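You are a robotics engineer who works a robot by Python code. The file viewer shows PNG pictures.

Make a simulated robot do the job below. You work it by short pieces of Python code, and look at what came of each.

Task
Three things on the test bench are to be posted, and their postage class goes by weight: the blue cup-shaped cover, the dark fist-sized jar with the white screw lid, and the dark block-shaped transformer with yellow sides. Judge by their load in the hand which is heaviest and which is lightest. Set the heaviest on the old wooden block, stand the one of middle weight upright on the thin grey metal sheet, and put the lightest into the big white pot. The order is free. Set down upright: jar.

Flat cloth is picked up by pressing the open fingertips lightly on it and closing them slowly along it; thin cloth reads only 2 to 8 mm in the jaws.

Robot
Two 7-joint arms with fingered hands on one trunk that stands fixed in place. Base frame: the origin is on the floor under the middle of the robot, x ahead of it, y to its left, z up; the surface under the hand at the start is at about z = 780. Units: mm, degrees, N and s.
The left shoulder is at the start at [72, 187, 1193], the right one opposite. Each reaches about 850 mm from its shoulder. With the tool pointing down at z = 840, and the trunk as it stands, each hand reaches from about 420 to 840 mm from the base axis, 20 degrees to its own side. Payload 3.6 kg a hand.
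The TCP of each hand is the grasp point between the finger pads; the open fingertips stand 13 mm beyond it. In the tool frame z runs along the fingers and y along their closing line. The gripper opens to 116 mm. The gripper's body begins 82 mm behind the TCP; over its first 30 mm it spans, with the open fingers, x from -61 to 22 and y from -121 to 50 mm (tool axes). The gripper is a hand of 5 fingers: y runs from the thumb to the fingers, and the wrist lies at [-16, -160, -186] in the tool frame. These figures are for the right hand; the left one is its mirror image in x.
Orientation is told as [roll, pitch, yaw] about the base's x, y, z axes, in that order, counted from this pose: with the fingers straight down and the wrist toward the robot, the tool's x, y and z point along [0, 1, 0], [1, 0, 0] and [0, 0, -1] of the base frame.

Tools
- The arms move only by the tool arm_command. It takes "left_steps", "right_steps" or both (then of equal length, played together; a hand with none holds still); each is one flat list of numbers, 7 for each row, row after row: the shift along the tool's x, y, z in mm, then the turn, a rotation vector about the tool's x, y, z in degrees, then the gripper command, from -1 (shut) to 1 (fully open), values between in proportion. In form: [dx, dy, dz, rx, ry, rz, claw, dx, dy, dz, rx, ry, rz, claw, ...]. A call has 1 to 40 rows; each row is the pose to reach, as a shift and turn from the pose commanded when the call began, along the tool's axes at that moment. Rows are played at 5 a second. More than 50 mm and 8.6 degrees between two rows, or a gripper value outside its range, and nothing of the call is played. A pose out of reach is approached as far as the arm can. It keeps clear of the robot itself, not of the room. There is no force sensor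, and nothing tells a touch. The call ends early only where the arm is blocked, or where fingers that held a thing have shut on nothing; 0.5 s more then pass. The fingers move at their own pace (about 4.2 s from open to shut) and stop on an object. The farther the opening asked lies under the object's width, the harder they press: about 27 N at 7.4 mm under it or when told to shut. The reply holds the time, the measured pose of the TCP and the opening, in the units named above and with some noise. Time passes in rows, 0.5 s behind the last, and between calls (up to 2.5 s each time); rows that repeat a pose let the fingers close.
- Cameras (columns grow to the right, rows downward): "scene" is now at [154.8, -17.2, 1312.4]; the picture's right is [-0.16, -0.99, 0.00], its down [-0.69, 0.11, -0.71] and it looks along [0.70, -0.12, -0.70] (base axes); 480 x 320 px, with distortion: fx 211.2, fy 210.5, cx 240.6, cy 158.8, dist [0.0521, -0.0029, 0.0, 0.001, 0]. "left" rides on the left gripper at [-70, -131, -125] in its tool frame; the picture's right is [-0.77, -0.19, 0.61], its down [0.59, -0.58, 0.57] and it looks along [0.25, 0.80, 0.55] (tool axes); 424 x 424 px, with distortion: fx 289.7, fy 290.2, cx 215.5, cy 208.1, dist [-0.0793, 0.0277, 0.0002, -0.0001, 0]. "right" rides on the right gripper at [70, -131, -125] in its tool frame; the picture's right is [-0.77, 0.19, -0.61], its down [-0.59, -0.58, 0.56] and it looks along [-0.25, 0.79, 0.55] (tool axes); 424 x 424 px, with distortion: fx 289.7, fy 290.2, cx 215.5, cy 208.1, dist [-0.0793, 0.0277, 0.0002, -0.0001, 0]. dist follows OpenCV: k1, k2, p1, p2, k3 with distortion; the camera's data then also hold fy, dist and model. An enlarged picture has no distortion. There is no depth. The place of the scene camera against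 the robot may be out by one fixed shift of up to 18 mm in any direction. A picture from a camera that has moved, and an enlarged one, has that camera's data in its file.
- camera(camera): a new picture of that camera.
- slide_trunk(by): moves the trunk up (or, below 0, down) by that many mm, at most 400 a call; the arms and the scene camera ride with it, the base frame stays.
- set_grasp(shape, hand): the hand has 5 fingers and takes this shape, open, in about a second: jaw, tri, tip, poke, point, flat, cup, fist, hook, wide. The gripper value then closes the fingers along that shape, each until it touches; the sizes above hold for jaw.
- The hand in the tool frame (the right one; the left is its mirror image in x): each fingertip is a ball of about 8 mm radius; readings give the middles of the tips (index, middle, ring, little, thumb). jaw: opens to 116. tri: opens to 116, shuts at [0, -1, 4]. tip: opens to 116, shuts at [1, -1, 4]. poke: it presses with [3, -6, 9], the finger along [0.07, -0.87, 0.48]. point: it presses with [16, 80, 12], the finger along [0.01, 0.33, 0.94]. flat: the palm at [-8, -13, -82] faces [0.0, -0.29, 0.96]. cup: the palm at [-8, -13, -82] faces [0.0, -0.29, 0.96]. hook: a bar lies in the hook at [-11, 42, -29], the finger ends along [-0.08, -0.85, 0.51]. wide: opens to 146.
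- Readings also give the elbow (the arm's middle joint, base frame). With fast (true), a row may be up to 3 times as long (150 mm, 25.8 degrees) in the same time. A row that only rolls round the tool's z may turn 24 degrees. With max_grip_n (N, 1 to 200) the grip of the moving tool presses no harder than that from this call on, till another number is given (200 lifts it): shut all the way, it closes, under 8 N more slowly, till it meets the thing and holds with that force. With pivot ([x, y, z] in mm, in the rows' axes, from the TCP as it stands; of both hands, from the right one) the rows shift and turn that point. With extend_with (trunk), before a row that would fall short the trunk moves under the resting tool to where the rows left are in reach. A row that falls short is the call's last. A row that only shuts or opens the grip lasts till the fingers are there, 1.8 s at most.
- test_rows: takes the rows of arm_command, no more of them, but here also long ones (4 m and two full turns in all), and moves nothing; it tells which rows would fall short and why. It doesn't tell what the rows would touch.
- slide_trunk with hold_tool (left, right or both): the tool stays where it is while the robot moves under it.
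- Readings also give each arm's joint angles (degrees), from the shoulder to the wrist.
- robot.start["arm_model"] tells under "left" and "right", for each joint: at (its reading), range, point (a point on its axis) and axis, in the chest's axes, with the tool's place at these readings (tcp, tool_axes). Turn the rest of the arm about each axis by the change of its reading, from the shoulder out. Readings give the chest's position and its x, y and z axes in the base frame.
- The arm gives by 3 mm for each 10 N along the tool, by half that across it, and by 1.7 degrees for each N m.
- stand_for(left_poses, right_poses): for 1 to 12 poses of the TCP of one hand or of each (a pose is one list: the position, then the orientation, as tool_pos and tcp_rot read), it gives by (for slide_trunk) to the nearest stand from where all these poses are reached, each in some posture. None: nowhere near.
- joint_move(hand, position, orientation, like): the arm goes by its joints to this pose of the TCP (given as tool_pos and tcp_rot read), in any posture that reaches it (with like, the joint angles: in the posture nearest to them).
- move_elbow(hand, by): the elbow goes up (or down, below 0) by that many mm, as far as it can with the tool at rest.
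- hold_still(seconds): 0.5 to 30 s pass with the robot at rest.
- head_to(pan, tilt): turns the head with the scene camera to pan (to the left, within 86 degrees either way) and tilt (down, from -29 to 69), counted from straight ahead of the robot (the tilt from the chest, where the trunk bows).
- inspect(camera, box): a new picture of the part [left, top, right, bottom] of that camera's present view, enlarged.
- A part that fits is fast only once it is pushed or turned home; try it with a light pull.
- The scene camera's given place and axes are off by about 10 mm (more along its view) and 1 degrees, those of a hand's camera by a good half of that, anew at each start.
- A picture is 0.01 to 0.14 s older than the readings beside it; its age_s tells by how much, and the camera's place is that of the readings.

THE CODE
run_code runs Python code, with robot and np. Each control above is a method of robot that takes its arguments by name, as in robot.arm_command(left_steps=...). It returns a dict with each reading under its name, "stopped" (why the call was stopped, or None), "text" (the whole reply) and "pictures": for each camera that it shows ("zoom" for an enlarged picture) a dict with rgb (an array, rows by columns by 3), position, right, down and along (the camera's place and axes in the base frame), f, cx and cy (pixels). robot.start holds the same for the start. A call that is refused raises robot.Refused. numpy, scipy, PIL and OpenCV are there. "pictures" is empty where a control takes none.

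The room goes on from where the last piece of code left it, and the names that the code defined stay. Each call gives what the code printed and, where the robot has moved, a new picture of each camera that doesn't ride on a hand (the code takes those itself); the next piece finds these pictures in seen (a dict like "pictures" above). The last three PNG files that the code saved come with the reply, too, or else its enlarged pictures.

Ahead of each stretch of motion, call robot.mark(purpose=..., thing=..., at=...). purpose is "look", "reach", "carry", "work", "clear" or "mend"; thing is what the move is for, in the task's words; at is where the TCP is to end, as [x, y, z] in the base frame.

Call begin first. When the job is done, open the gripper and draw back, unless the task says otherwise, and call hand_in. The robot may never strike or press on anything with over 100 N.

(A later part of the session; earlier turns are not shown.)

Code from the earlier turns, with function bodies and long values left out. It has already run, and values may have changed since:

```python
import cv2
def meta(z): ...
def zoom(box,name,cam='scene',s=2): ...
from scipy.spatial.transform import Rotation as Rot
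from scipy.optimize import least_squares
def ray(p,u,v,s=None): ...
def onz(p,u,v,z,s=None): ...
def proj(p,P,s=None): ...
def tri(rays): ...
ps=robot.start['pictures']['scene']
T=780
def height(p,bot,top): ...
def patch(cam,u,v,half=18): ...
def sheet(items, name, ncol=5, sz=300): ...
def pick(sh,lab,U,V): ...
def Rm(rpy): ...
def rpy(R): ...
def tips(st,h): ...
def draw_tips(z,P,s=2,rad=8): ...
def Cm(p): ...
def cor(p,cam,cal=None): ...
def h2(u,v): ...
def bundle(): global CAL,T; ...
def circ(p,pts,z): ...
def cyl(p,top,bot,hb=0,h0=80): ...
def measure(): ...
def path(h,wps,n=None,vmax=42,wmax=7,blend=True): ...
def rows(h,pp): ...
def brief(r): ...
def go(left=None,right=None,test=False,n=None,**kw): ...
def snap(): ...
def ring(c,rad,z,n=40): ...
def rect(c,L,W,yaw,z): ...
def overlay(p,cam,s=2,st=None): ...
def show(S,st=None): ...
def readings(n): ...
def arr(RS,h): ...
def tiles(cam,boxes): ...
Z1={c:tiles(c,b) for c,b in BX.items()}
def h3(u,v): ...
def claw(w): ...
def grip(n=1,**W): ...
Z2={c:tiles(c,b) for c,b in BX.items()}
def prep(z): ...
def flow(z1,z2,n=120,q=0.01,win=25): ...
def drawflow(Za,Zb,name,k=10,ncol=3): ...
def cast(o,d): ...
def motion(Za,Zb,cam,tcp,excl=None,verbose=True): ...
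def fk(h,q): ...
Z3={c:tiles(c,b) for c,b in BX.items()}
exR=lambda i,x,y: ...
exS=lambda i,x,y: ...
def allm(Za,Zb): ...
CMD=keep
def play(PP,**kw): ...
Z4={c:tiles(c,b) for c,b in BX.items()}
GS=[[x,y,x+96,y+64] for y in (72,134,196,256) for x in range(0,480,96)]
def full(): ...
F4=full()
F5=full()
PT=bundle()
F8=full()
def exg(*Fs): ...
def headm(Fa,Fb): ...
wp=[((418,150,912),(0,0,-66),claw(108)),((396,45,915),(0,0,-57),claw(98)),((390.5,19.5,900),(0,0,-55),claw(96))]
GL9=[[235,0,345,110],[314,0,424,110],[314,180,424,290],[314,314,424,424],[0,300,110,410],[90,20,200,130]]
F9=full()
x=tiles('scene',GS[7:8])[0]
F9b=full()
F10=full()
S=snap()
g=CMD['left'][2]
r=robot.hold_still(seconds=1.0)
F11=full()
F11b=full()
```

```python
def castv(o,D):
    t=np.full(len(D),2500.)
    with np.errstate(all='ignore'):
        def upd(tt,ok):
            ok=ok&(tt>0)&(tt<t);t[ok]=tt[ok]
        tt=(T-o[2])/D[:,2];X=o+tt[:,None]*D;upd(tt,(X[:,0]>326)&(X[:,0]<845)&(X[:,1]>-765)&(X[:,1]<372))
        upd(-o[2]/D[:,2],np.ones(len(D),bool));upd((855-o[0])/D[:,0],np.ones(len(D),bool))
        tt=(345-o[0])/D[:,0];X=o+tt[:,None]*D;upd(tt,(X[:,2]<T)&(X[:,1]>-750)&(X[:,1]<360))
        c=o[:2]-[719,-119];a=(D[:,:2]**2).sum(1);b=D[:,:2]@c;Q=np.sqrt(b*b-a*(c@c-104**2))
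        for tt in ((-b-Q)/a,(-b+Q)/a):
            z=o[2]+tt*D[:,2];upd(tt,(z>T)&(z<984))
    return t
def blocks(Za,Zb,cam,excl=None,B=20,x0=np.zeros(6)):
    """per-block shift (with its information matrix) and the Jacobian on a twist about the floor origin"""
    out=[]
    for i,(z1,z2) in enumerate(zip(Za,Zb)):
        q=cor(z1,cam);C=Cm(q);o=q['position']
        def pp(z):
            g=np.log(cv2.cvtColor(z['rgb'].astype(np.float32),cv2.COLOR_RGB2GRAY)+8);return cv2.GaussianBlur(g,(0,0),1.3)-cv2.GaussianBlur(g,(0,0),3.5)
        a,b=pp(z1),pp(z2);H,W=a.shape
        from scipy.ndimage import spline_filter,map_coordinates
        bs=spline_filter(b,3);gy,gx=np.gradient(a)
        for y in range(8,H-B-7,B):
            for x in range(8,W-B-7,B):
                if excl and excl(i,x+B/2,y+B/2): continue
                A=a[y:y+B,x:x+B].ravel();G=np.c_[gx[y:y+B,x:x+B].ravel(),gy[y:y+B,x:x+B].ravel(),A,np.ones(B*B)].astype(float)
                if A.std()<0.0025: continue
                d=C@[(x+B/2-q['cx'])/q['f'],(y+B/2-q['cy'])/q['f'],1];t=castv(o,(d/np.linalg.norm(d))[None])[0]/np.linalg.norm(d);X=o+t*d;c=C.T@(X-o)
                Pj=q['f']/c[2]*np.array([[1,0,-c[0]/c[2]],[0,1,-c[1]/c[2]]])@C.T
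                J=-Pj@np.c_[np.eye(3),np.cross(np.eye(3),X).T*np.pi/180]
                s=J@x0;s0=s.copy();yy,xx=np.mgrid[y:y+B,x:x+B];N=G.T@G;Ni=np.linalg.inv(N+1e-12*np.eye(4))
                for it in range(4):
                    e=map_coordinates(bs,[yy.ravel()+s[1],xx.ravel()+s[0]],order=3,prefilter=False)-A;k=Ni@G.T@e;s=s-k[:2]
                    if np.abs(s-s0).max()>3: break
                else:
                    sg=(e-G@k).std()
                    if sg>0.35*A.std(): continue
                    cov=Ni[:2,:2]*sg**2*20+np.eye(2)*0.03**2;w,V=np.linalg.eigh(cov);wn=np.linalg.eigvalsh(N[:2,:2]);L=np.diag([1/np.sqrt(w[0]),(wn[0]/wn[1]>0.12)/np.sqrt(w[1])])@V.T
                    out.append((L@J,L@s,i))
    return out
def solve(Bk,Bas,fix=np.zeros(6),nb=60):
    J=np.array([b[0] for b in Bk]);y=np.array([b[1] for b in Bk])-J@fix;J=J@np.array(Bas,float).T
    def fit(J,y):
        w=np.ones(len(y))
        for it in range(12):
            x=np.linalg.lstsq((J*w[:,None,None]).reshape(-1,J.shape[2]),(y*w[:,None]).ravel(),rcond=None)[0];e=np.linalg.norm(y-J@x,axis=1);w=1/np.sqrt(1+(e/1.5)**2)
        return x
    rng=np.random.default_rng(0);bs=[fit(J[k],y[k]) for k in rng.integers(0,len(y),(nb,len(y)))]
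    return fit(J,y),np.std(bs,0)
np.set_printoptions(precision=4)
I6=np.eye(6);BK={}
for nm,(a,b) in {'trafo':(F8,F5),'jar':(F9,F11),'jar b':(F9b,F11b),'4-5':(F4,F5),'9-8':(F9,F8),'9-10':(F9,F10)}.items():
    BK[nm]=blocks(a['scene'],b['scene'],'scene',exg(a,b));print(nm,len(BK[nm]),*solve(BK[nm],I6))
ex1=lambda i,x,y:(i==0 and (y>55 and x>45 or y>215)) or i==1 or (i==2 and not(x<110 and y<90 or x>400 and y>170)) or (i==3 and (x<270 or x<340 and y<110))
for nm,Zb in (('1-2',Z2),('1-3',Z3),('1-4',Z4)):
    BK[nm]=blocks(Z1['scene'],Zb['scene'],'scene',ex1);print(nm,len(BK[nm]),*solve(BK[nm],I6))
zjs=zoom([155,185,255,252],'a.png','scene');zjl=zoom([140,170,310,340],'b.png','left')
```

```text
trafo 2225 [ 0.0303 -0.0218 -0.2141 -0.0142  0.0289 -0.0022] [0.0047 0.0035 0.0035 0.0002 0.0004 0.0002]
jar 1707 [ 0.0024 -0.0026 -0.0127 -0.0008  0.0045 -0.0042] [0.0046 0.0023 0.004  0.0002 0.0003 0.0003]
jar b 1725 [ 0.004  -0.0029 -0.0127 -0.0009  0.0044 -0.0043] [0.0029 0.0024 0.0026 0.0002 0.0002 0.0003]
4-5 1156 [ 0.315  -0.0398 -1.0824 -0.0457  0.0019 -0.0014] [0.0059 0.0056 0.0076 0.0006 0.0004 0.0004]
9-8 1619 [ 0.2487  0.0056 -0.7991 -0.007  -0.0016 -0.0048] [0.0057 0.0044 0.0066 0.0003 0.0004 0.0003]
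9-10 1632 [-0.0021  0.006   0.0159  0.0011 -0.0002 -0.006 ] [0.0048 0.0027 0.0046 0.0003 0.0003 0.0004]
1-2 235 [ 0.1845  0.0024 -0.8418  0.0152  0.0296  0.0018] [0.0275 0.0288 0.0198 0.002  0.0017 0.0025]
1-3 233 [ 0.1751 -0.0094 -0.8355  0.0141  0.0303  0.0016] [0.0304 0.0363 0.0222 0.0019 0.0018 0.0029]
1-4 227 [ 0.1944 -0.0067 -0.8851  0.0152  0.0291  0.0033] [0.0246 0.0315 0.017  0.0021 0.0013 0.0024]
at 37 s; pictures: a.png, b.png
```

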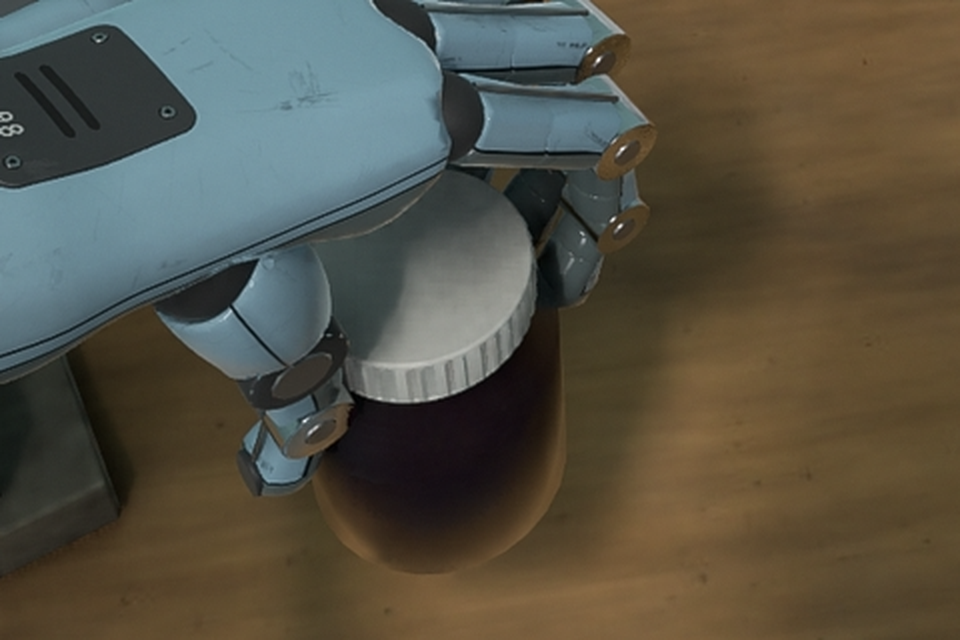

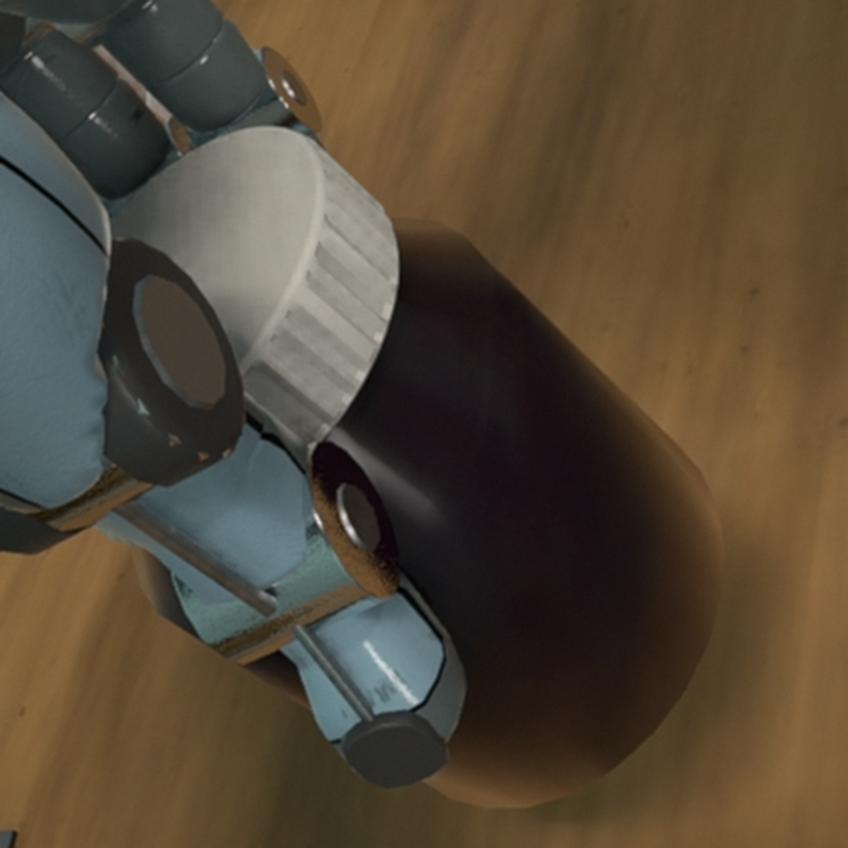

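```python
Bas=[[0.30,0,-1,0,0,0],I6[3],I6[4],I6[5]]
for nm in BK:
    x,s=solve(BK[nm],Bas);print(nm,'slide',x[0].round(3),'roll,pitch,yaw mdeg',(x[1:]*1000).round(2),(s[1:]*1000).round(2))
def fit_round(obs,c0,R,prior=None):
    # obs: (pic,pts,depth below top,radius) ; fits top centre and tilt (rotvec x,y)
    def res(x):
        n=Rot.from_rotvec(np.radians([x[3],x[4],0])).apply([0,0,1]);r=[]
        for p,pts,h,rad in obs:
            c=x[:3]-h*n;e1=np.cross(n,[1,0,0]);e1/=np.linalg.norm(e1);e2=np.cross(n,e1);a=np.linspace(0,2*np.pi,721)
            P=c+rad*(np.outer(np.cos(a),e1)+np.outer(np.sin(a),e2));uv=proj(p,P).astype(np.float32);k=((c-p['position'])@p['along'])/p['f']/p.get('s',1)
            r+=[cv2.pointPolygonTest(uv,(float(u),float(v)),True)*k for u,v in pts]
        return np.array(r)
    def jac(x):
        return np.array([(res(x+.05*e)-res(x-.05*e))/.1 for e in np.eye(5)]).T
    s=least_squares(res,[*c0,0,0],jac=jac);return s.x,s.fun.std()
qs,ql=cor(zjs,'scene'),cor(zjl,'left')
print(fit_round([(qs,[(470,175),(515,207),(533,255),(515,315),(470,352),(410,367),(360,360)],0,26.3),(qs,[(340,535),(380,564),(425,574),(480,560),(530,522),(560,475)],83,31),
 (ql,[(150,182),(220,140),(285,127),(320,165),(318,240),(290,305),(250,362)],0,26.3),(ql,[(460,799),(520,806),(600,775),(670,705),(715,610)],83,31)],[393,18,930],None))
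```

```text
trafo slide 0.238 roll,pitch,yaw mdeg [-14.07  26.25  -3.89] [0.23 0.18 0.2 ]
jar slide 0.013 roll,pitch,yaw mdeg [-0.73  4.44 -4.3 ] [0.18 0.21 0.24]
jar b slide 0.011 roll,pitch,yaw mdeg [-0.78  4.49 -4.35] [0.19 0.18 0.22]
4-5 slide 1.074 roll,pitch,yaw mdeg [-45.3    1.78  -2.69] [0.64 0.34 0.32]
9-8 slide 0.794 roll,pitch,yaw mdeg [-6.95 -1.1  -4.19] [0.25 0.23 0.27]
9-10 slide -0.015 roll,pitch,yaw mdeg [ 0.94 -0.11 -5.73] [0.24 0.22 0.26]
1-2 slide 0.908 roll,pitch,yaw mdeg [10.17 25.79 -4.78] [1.06 1.03 1.46]
1-3 slide 0.906 roll,pitch,yaw mdeg [ 9.4  26.01 -5.56] [0.89 0.97 1.27]
1-4 slide 0.952 roll,pitch,yaw mdeg [10.47 25.09 -3.57] [1.07 0.82 1.32]
(array([395.1628,  15.8172, 928.4156,   3.3566,   1.9867]), np.float64(0.3569670807488723))
at 37 s; pictures: none, as the robot has not moved
```

```python
np.set_printoptions(precision=2)
print('slots',[onz(cor(ps,'scene'),u,v,T+1.5,3) for u,v in [(328,553),(505,508),(511,543),(329,592)]])
Rt=Rot.from_rotvec(np.radians([3.36,1.99,0])).as_matrix();Rc=CMD['left'][1]
jbase=Rc.T@(np.array([395.2,15.8,928.4])-85.5*Rt[:,2]-[391.3,19.8,899.7]);print('jar base in tool',jbase)
Rn=Rot.from_euler('z',28,degrees=True).as_matrix()@Rt.T@Rc;eJ=rpy(Rn);pJ=np.array([708,215,783.7])-Rn@jbase;print(eJ,pJ)
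gl,gr=CMD['left'][2],CMD['right'][2]
wl=[((480,55,940),(eJ[0]*.3,eJ[1]*.3,-47),gl),((650,178,925),(eJ[0],eJ[1],-30),gl),(pJ+[0,0,30],eJ,gl)]
wr=[((515,-293,1062),(0,0,30),gr),((600,-216,1120),(0,0,30),gr),((711.4,-111.8,1112),(0,0,30),gr)]
go(left=wl+[(pJ,eJ,gl)],right=wr+[((711.4,-111.8,890),(0,0,30),gr)],test=True,vmax=34)
```

```text
slots [array([645.32, 318.41, 783.52]), array([684.32, 135.99, 783.52]), array([627.8 , 124.99, 783.52]), array([590.35, 303.08, 783.52])]
jar base in tool [ 1.34 -0.29 56.6 ]
[ -0.3   -3.89 -26.99] [704.36 215.68 840.2 ]
24 {'left': np.float64(22.9), 'right': np.float64(38.8)} every row is in reach
left fingertips at the last pose, as now bent (base frame): [[737.0, 189.0, 839.0], [745.0, 206.0, 838.0], [748.0, 224.0, 843.0], [756.0, 238.0, 860.0], [675.0, 232.0, 832.0]]
right fingertips at the last pose, as now bent (base frame): [[757.0, -75.0, 886.0], [768.0, -90.0, 886.0], [772.0, -107.0, 891.0], [775.0, -124.0, 906.0], [664.0, -138.0, 886.0]]
at 37 s; pictures: scene
```

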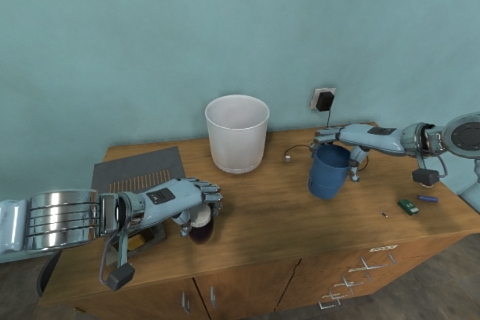

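```python
pJ=np.array([716,217,783.7])-Rn@jbase
wl=[((480,55,940),(eJ[0]*.3,eJ[1]*.3,-47),gl),((655,180,925),(eJ[0],eJ[1],-30),gl),(pJ+[0,0,30],eJ,gl)]
robot.mark(purpose='carry',thing='jar to the thin grey metal sheet (left hand), blue cup-shaped cover to the big white pot (right hand)',at=[float(v) for v in pJ])
r=go(left=wl,right=wr,vmax=32)
MODEL={'pot':ring((719,-119),102.4,978.3),'jarb':ring((716,217),31,816)}
S12=snap();st12=r;show(S12,r);a=zoom([180,30,330,180],'a.png','scene')
```

```text
t 40.7 stopped None chest [31.2, 0.5, 1177.8]
left [713.3, 217.5, 869.6] [-0.2, -3.9, -27.0] w 61.4 q [67.7, 58.5, -73.7, 67.8, 97.3, -21.1, -11.3] el [302.3, 391.2, 1135.4] | cmd [712.36 217.68 870.2 ] [ -0.3   -3.89 -26.99]
right [710.5, -111.1, 1111.1] [0.0, 0.1, 30.0] w 94.5 q [75.7, 41.3, -25.1, 71.5, 61.9, -75.4, 1.5] el [357.4, -310.6, 1153.2] | cmd [ 711.4 -111.8 1112. ] [ 0.  0. 30.]
at 41 s; pictures: scene, s.png, h.png, a.png
```

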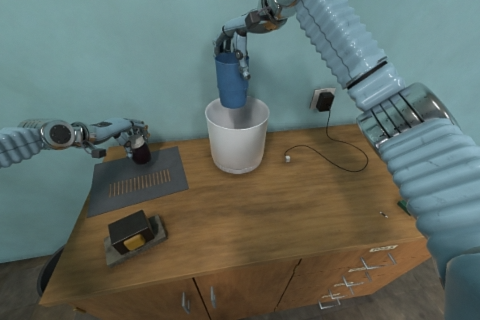

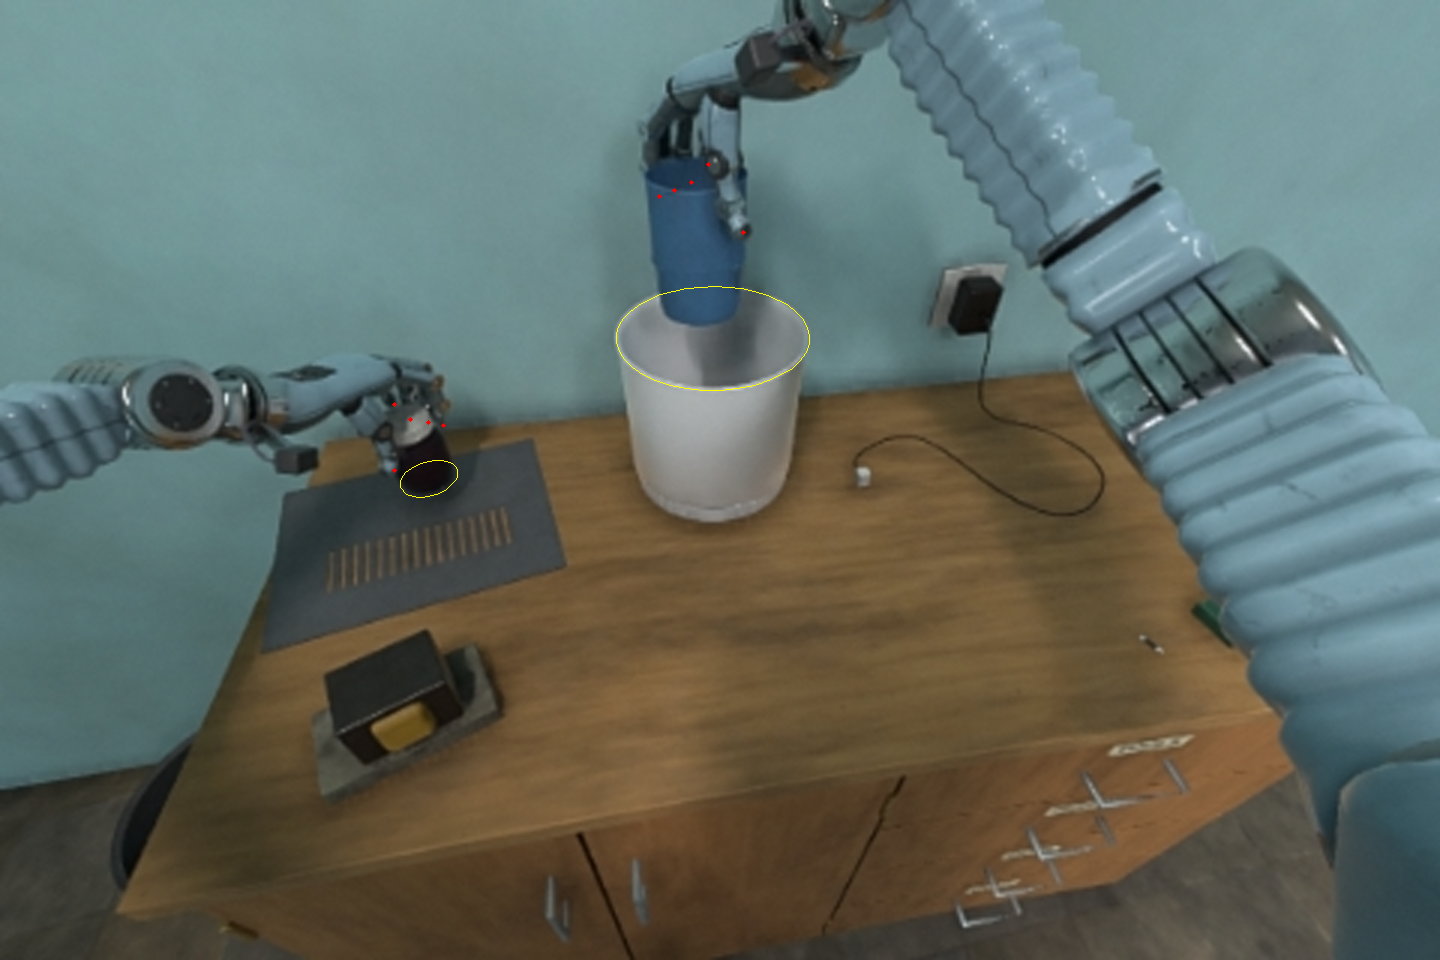

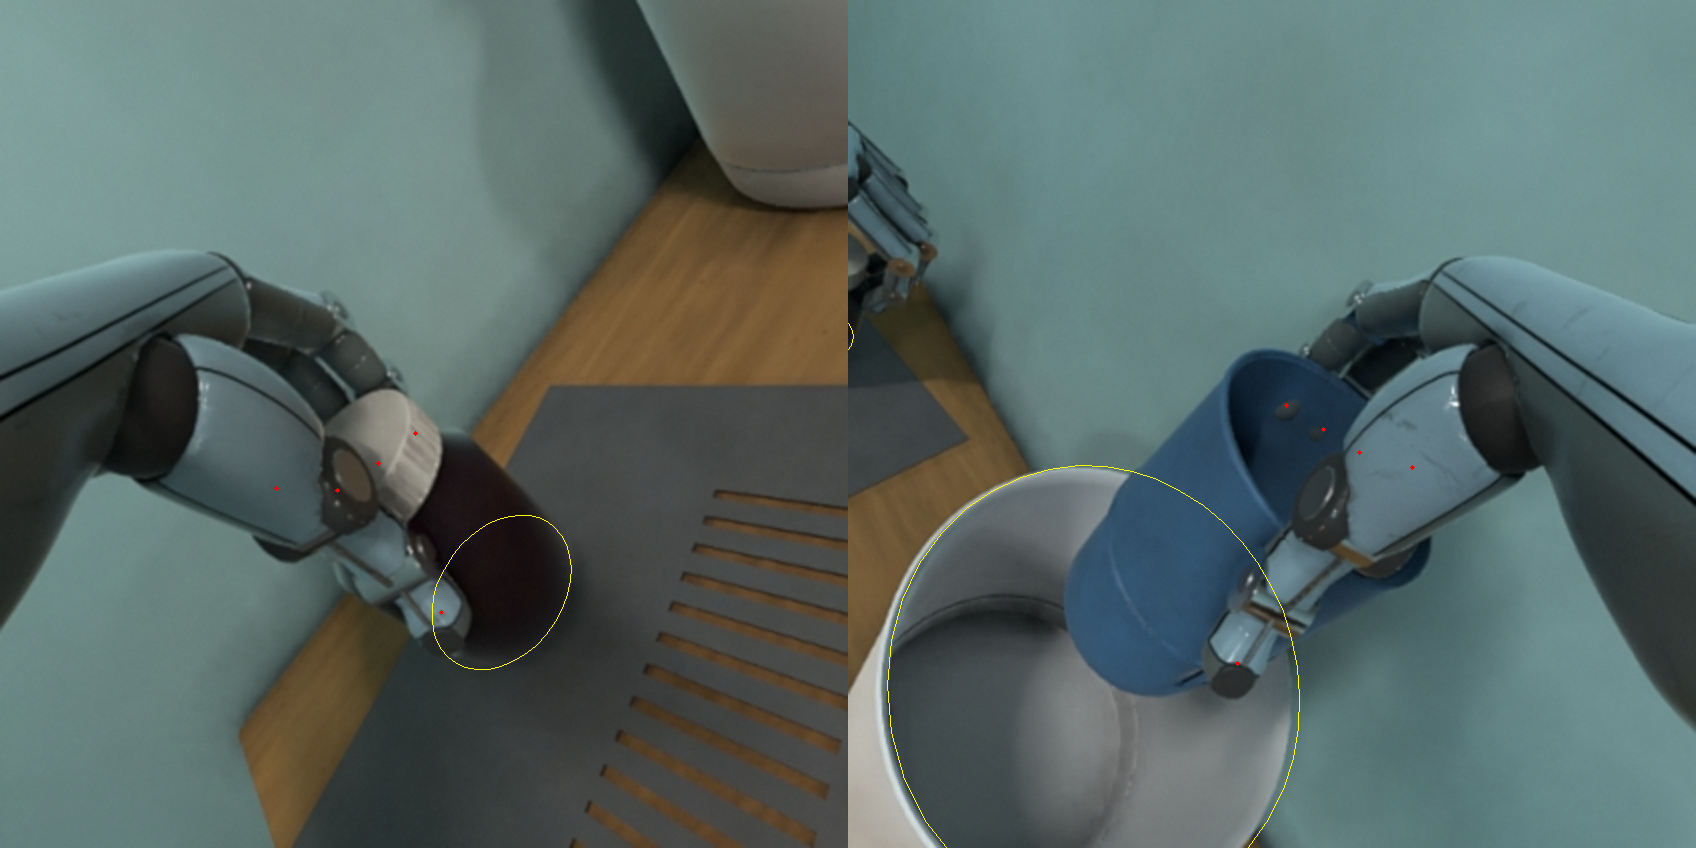

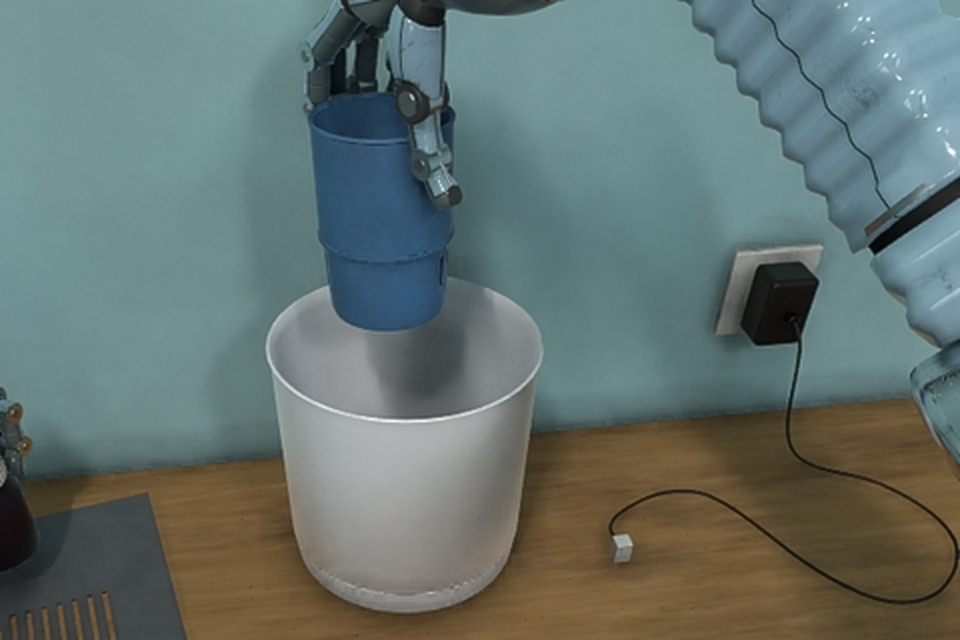

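```python
zp12=zoom([5,200,229,424],'a.png','right');zp12l=zoom([304,10,424,130],'b.png','left');zp12s=zoom([195,85,285,145],'c.png','scene')
```

```text
at 41 s; pictures: a.png, b.png, c.png
```

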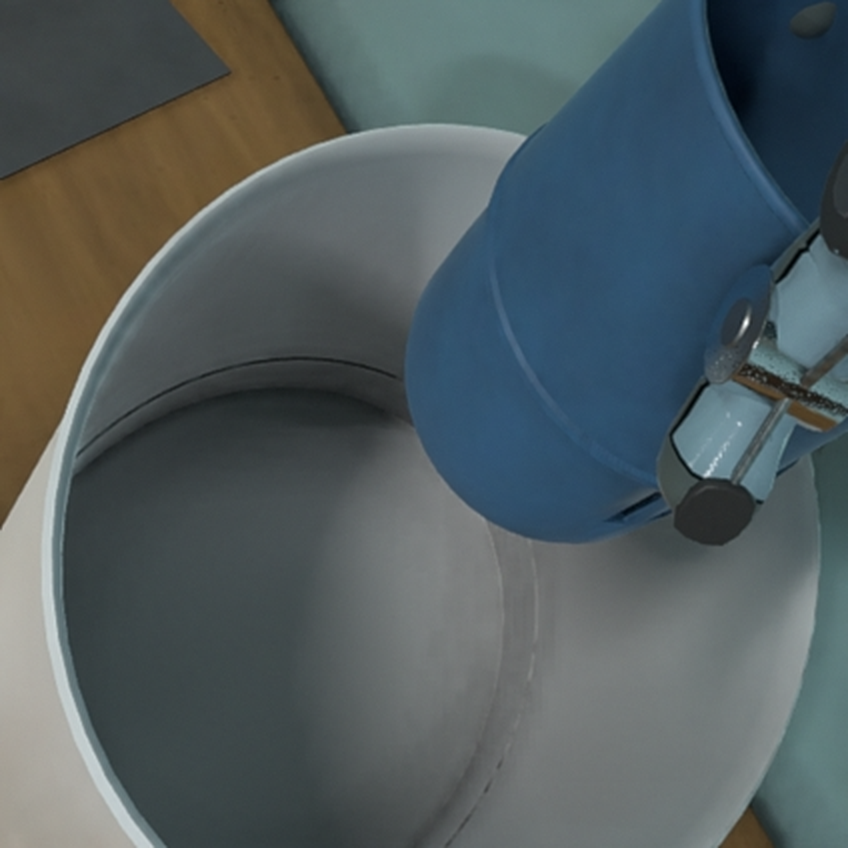

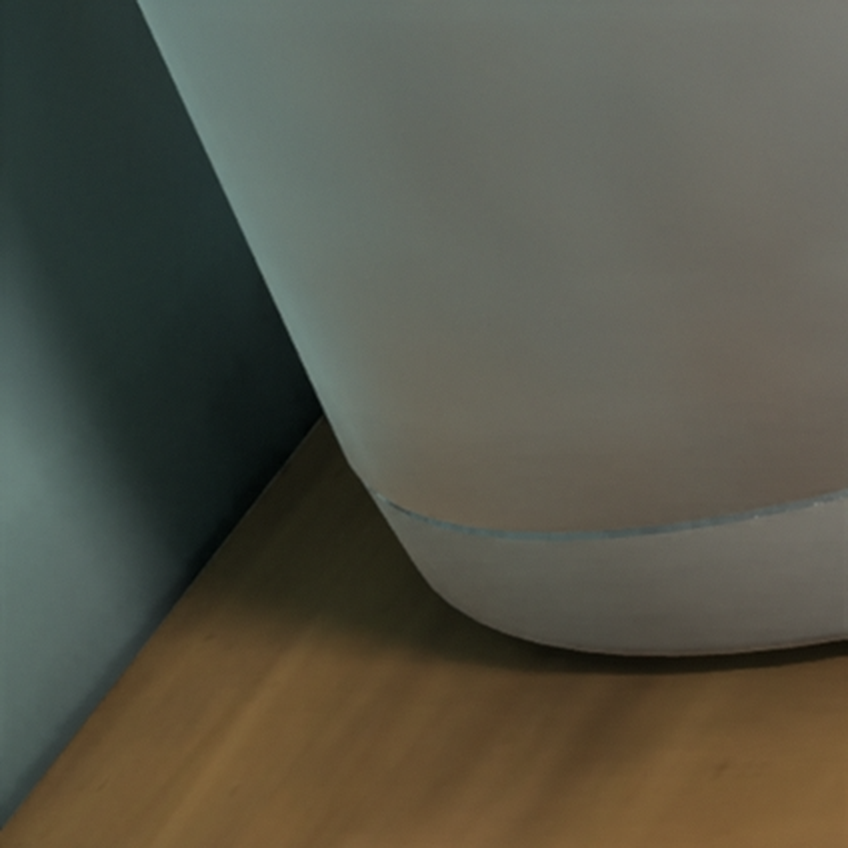

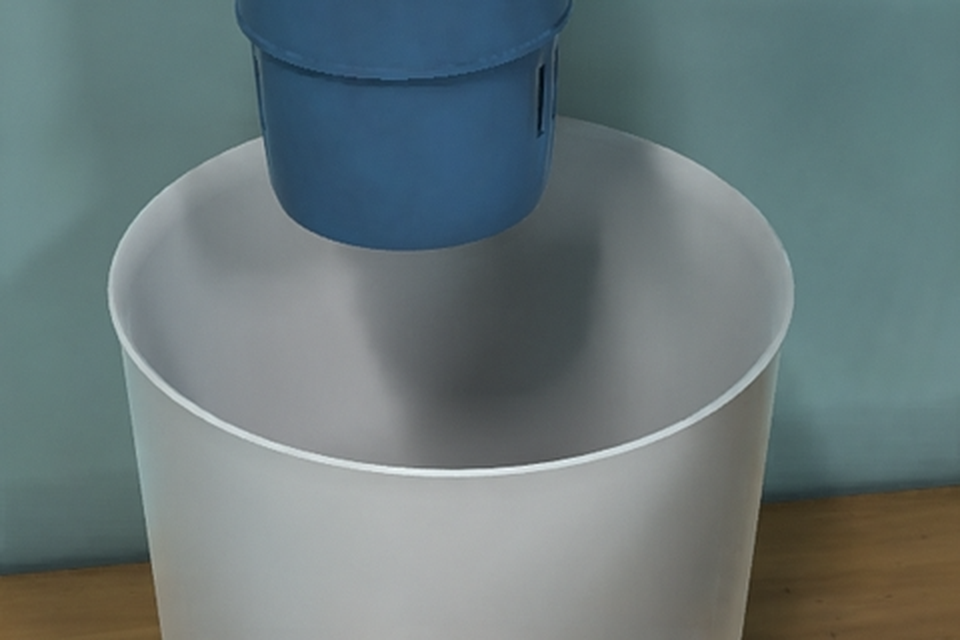

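```python
rim=[(440,123),(340,136),(230,187),(130,289),(70,400),(42,550),(60,700),(120,822),(819,570),(800,690),(745,815)]
flo=[(280,388),(200,401),(120,440),(370,404),(497,550),(504,620),(490,720),(445,810)]
seam=[(290,358),(200,377),(110,428),(385,373),(538,610),(520,730),(470,817)]
rs=[(108,290),(150,203),(230,149),(620,130),(730,187),(794,290),(740,395),(600,460),(450,476),(300,459),(170,398)]
q=cor(zp12,'right');q2=dict(q);q2['position']=q['position']-zp12['position']+(np.array(st12['right_tool_pos'])+CMD['right'][0])/2+Rm(st12['right_tcp_rot'])@[70,-131,-125];print(q2['position']-q['position'])
for z in (975,978,981,984): print(z,circ(q2,rim,z),circ(cor(zp12s,'scene'),rs,z))
for z in (782,786,790,795,805): print(z,circ(q2,flo,z),circ(q2,seam,z))
print('A',onz(q2,231,72,783.5),PT['A'])
print('left',circ(cor(zp12l,'left'),[(440,598),(520,640),(660,657),(840,641)],783))
za_=zoom([195,45,285,115],'a.png','scene')
```

```text
[ 0.69 -1.22  0.38]
975 (array([ 717.13, -119.23,  102.58]), np.float64(0.7844025558418508)) (array([ 723.59, -119.71,  103.47]), np.float64(1.2097005950748496))
978 (array([ 715.34, -119.25,  101.4 ]), np.float64(0.7754255773339054)) (array([ 718.69, -118.98,  102.62]), np.float64(1.1996843535396806))
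981 (array([ 713.55, -119.26,  100.23]), np.float64(0.7664486030550535)) (array([ 713.8 , -118.25,  101.76]), np.float64(1.1896681168774847))
984 (array([ 711.76, -119.28,   99.06]), np.float64(0.7574716267994717)) (array([ 708.9 , -117.52,  100.9 ]), np.float64(1.1796518749317642))
782 (array([ 715.72, -118.81,   91.23]), np.float64(0.5187449078066919)) (array([ 725.2 , -118.65,   99.05]), np.float64(1.1207854105788186))
786 (array([ 714.36, -118.82,   90.43]), np.float64(0.5141858974206457)) (array([ 723.75, -118.67,   98.18]), np.float64(1.1109353444182233))
790 (array([ 713.  , -118.84,   89.63]), np.float64(0.5096268867499845)) (array([ 722.31, -118.69,   97.31]), np.float64(1.1010852779866838))
795 (array([ 711.3 , -118.86,   88.63]), np.float64(0.503928123247789)) (array([ 720.5 , -118.71,   96.22]), np.float64(1.0887726901523251))
805 (array([ 707.89, -118.9 ,   86.62]), np.float64(0.49253059580799174)) (array([ 716.89, -118.76,   94.04]), np.float64(1.064147519435167))
A [807.69 107.97 783.5 ] [807.81 109.59 783.51]
left (array([ 712.36, -119.95,   95.82]), np.float64(0.022243595548630424))
at 41 s; pictures: a.png
```

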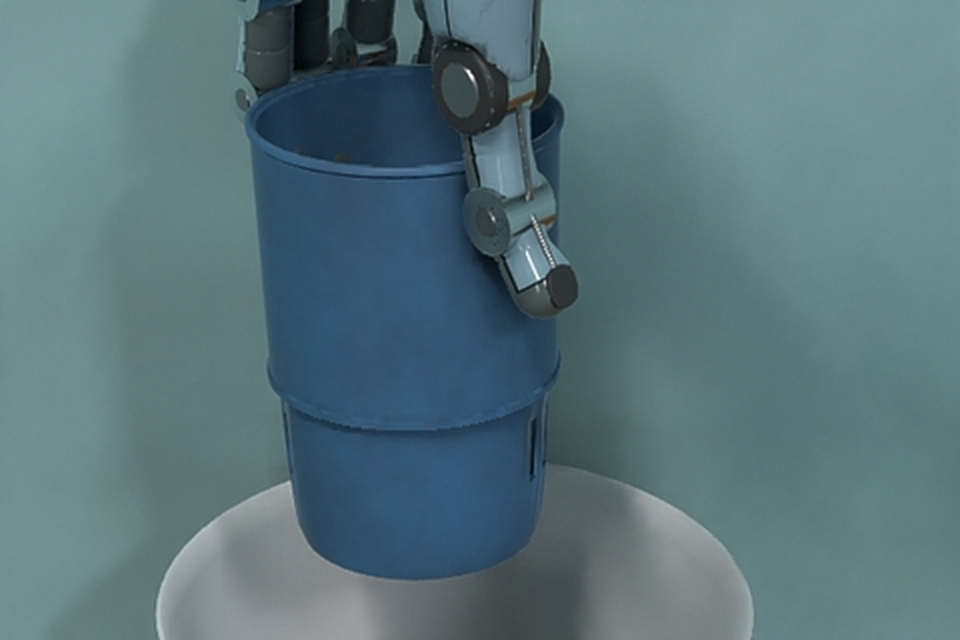

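```python
robot.mark(purpose='carry',thing='blue cup-shaped cover into the big white pot',at=[708,-112,890])
r=go(right=[((708,-112,1050),(0,0,30),gr),((708,-112,906),(0,0,30),gr)],vmax=26);r=robot.hold_still(seconds=0.5)
MODEL={'pot':ring((715.5,-119),102,978.3)}
F13=full();F13['st']=r;F13b={'scene':tiles('scene',GS),'snap':F13['snap'],'st':r};show(F13['snap'],r);print(F13['snap']['scene']['position'])
GL13=[[304,10,424,130],[250,140,360,250],[314,220,424,330],[280,314,390,424],[100,300,210,410]]
F13['left']=tiles('left',GL13)
a=zoom([185,70,320,160],'a.png','scene')
```

```text
t 43.6 stopped None chest [31.2, 0.5, 1177.8]
left [713.3, 217.7, 869.8] [-0.2, -3.9, -27.0] w 61.4 q [67.7, 58.6, -73.7, 67.9, 97.2, -21.0, -11.1] el [302.3, 391.2, 1135.4] | cmd [712.36 217.68 870.2 ] [ -0.3   -3.89 -26.99]
right [707.1, -112.2, 905.1] [0.0, 0.1, 30.0] w 94.7 q [55.1, 35.9, -28.4, 72.7, 54.1, -56.0, -2.7] el [316.7, -316.4, 1040.4] | cmd [ 708. -112.  906.] [ 0.  0. 30.]
[ 155.   -16.9 1313.1]
at 44 s; pictures: scene, s.png, h.png, a.png
```

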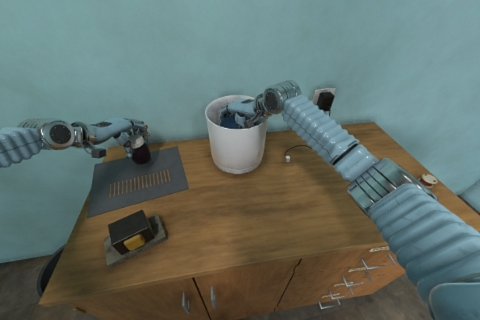

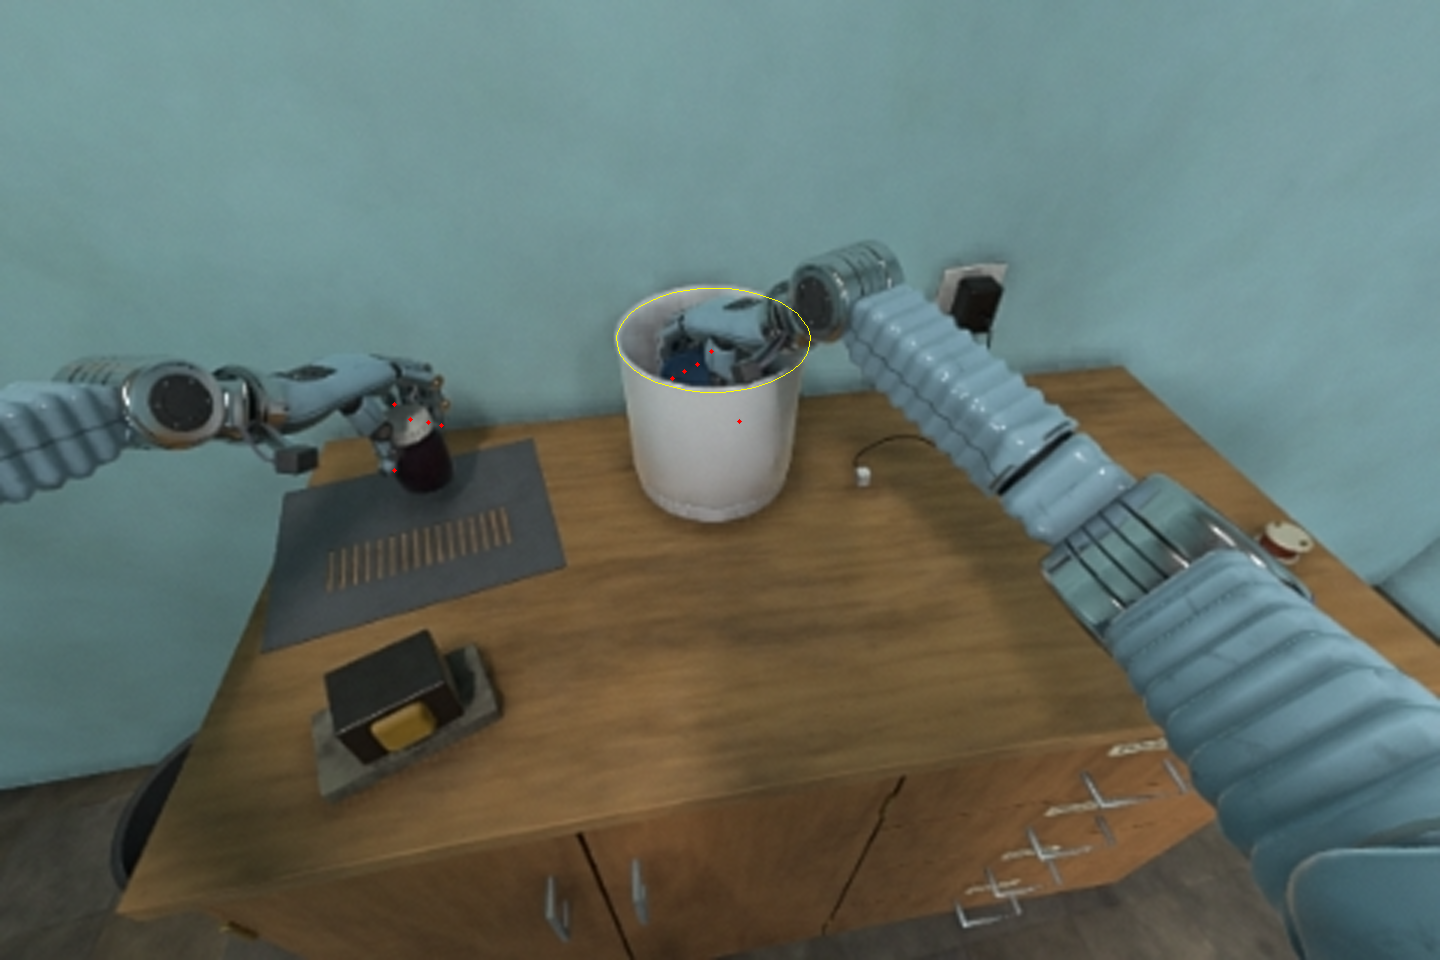

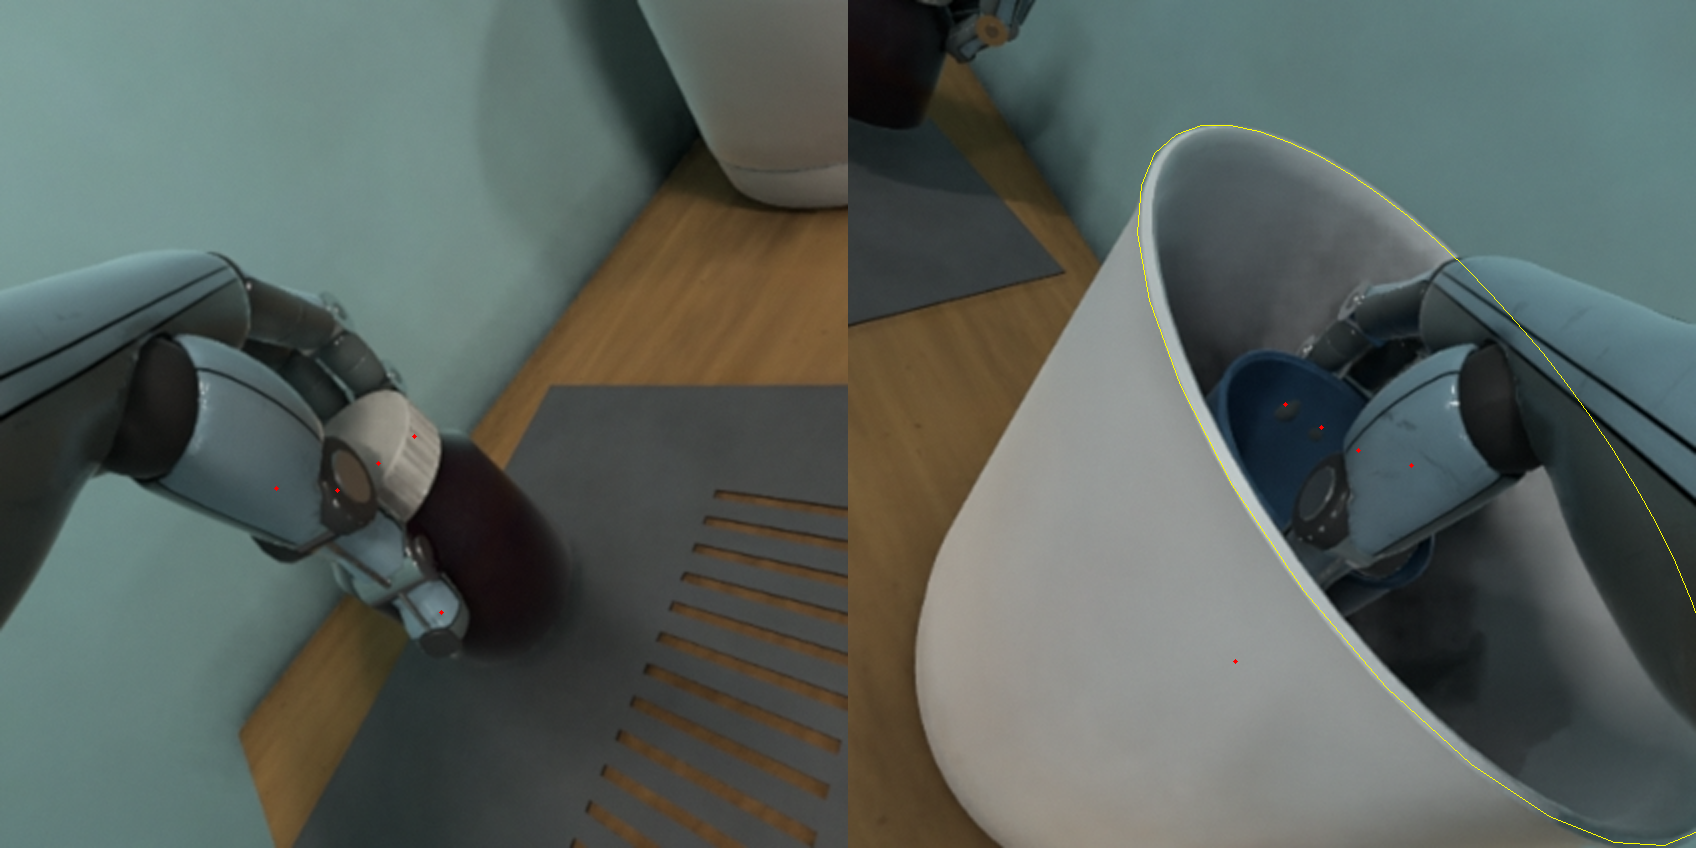

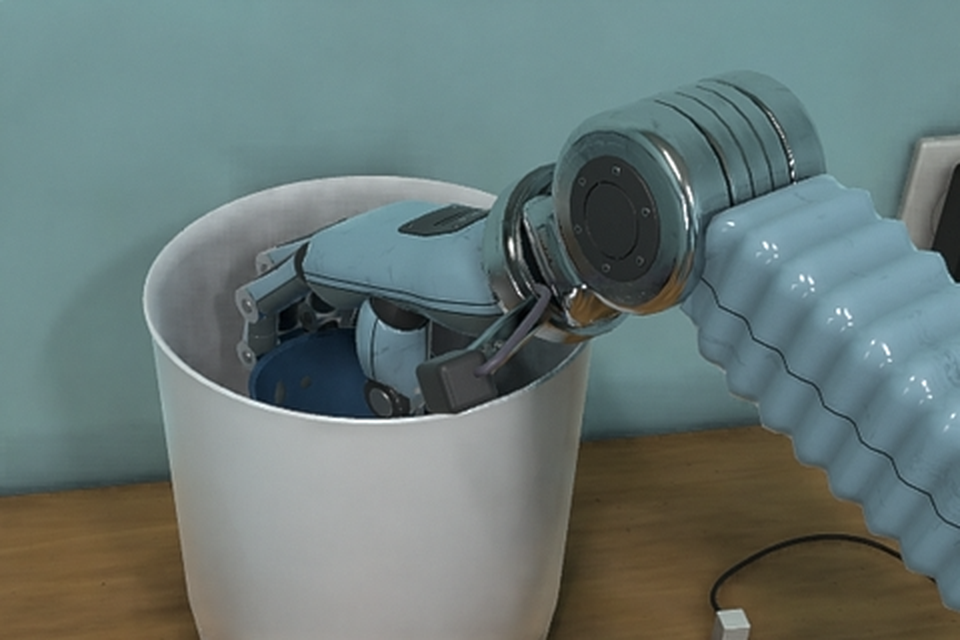

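```python
r=go(right=[((708,-112,889.5),(0,0,30),gr)],n=4)
def sc(r): return {'scene':tiles('scene',GS),'snap':snap(),'st':r}
def lean(a,b,nm=''):
    Bk=blocks(a['scene'],b['scene'],'scene',exg(a,b));x,s=solve(Bk,Bas);y,_=solve(Bk,I6,nb=2)
    print(nm,len(Bk),'slide',x[0].round(3),'roll,pitch,yaw mdeg',(x[1:]*1000).round(2),(s[1:]*1000).round(2),'| free',(y*1000).round(2))
F14=sc(r);lean(F13,F14,'hover->down');show(F14['snap'],r);a=zoom([185,70,320,160],'a.png','scene')
```

```text
t 45.1 stopped None chest [31.1, 0.5, 1177.8]
left [713.2, 217.6, 869.9] [-0.2, -3.9, -27.0] w 61.4 q [67.7, 58.6, -73.7, 67.9, 97.2, -21.0, -11.1] el [302.3, 391.2, 1135.4] | cmd [712.36 217.68 870.2 ] [ -0.3   -3.89 -26.99]
right [708.6, -111.6, 891.6] [0.0, -0.1, 30.0] w 94.7 q [54.4, 35.1, -28.7, 71.4, 53.9, -54.3, -3.7] el [312.5, -313.6, 1034.2] | cmd [ 708.  -112.   889.5] [ 0.  0. 30.]
hover->down 2092 slide -0.015 roll,pitch,yaw mdeg [-1.14  0.24 -0.08] [0.1  0.07 0.1 ] | free [ 4.75  1.25  9.53 -1.23 -0.46 -0.31]
at 45 s; pictures: scene, s.png, h.png, a.png
```

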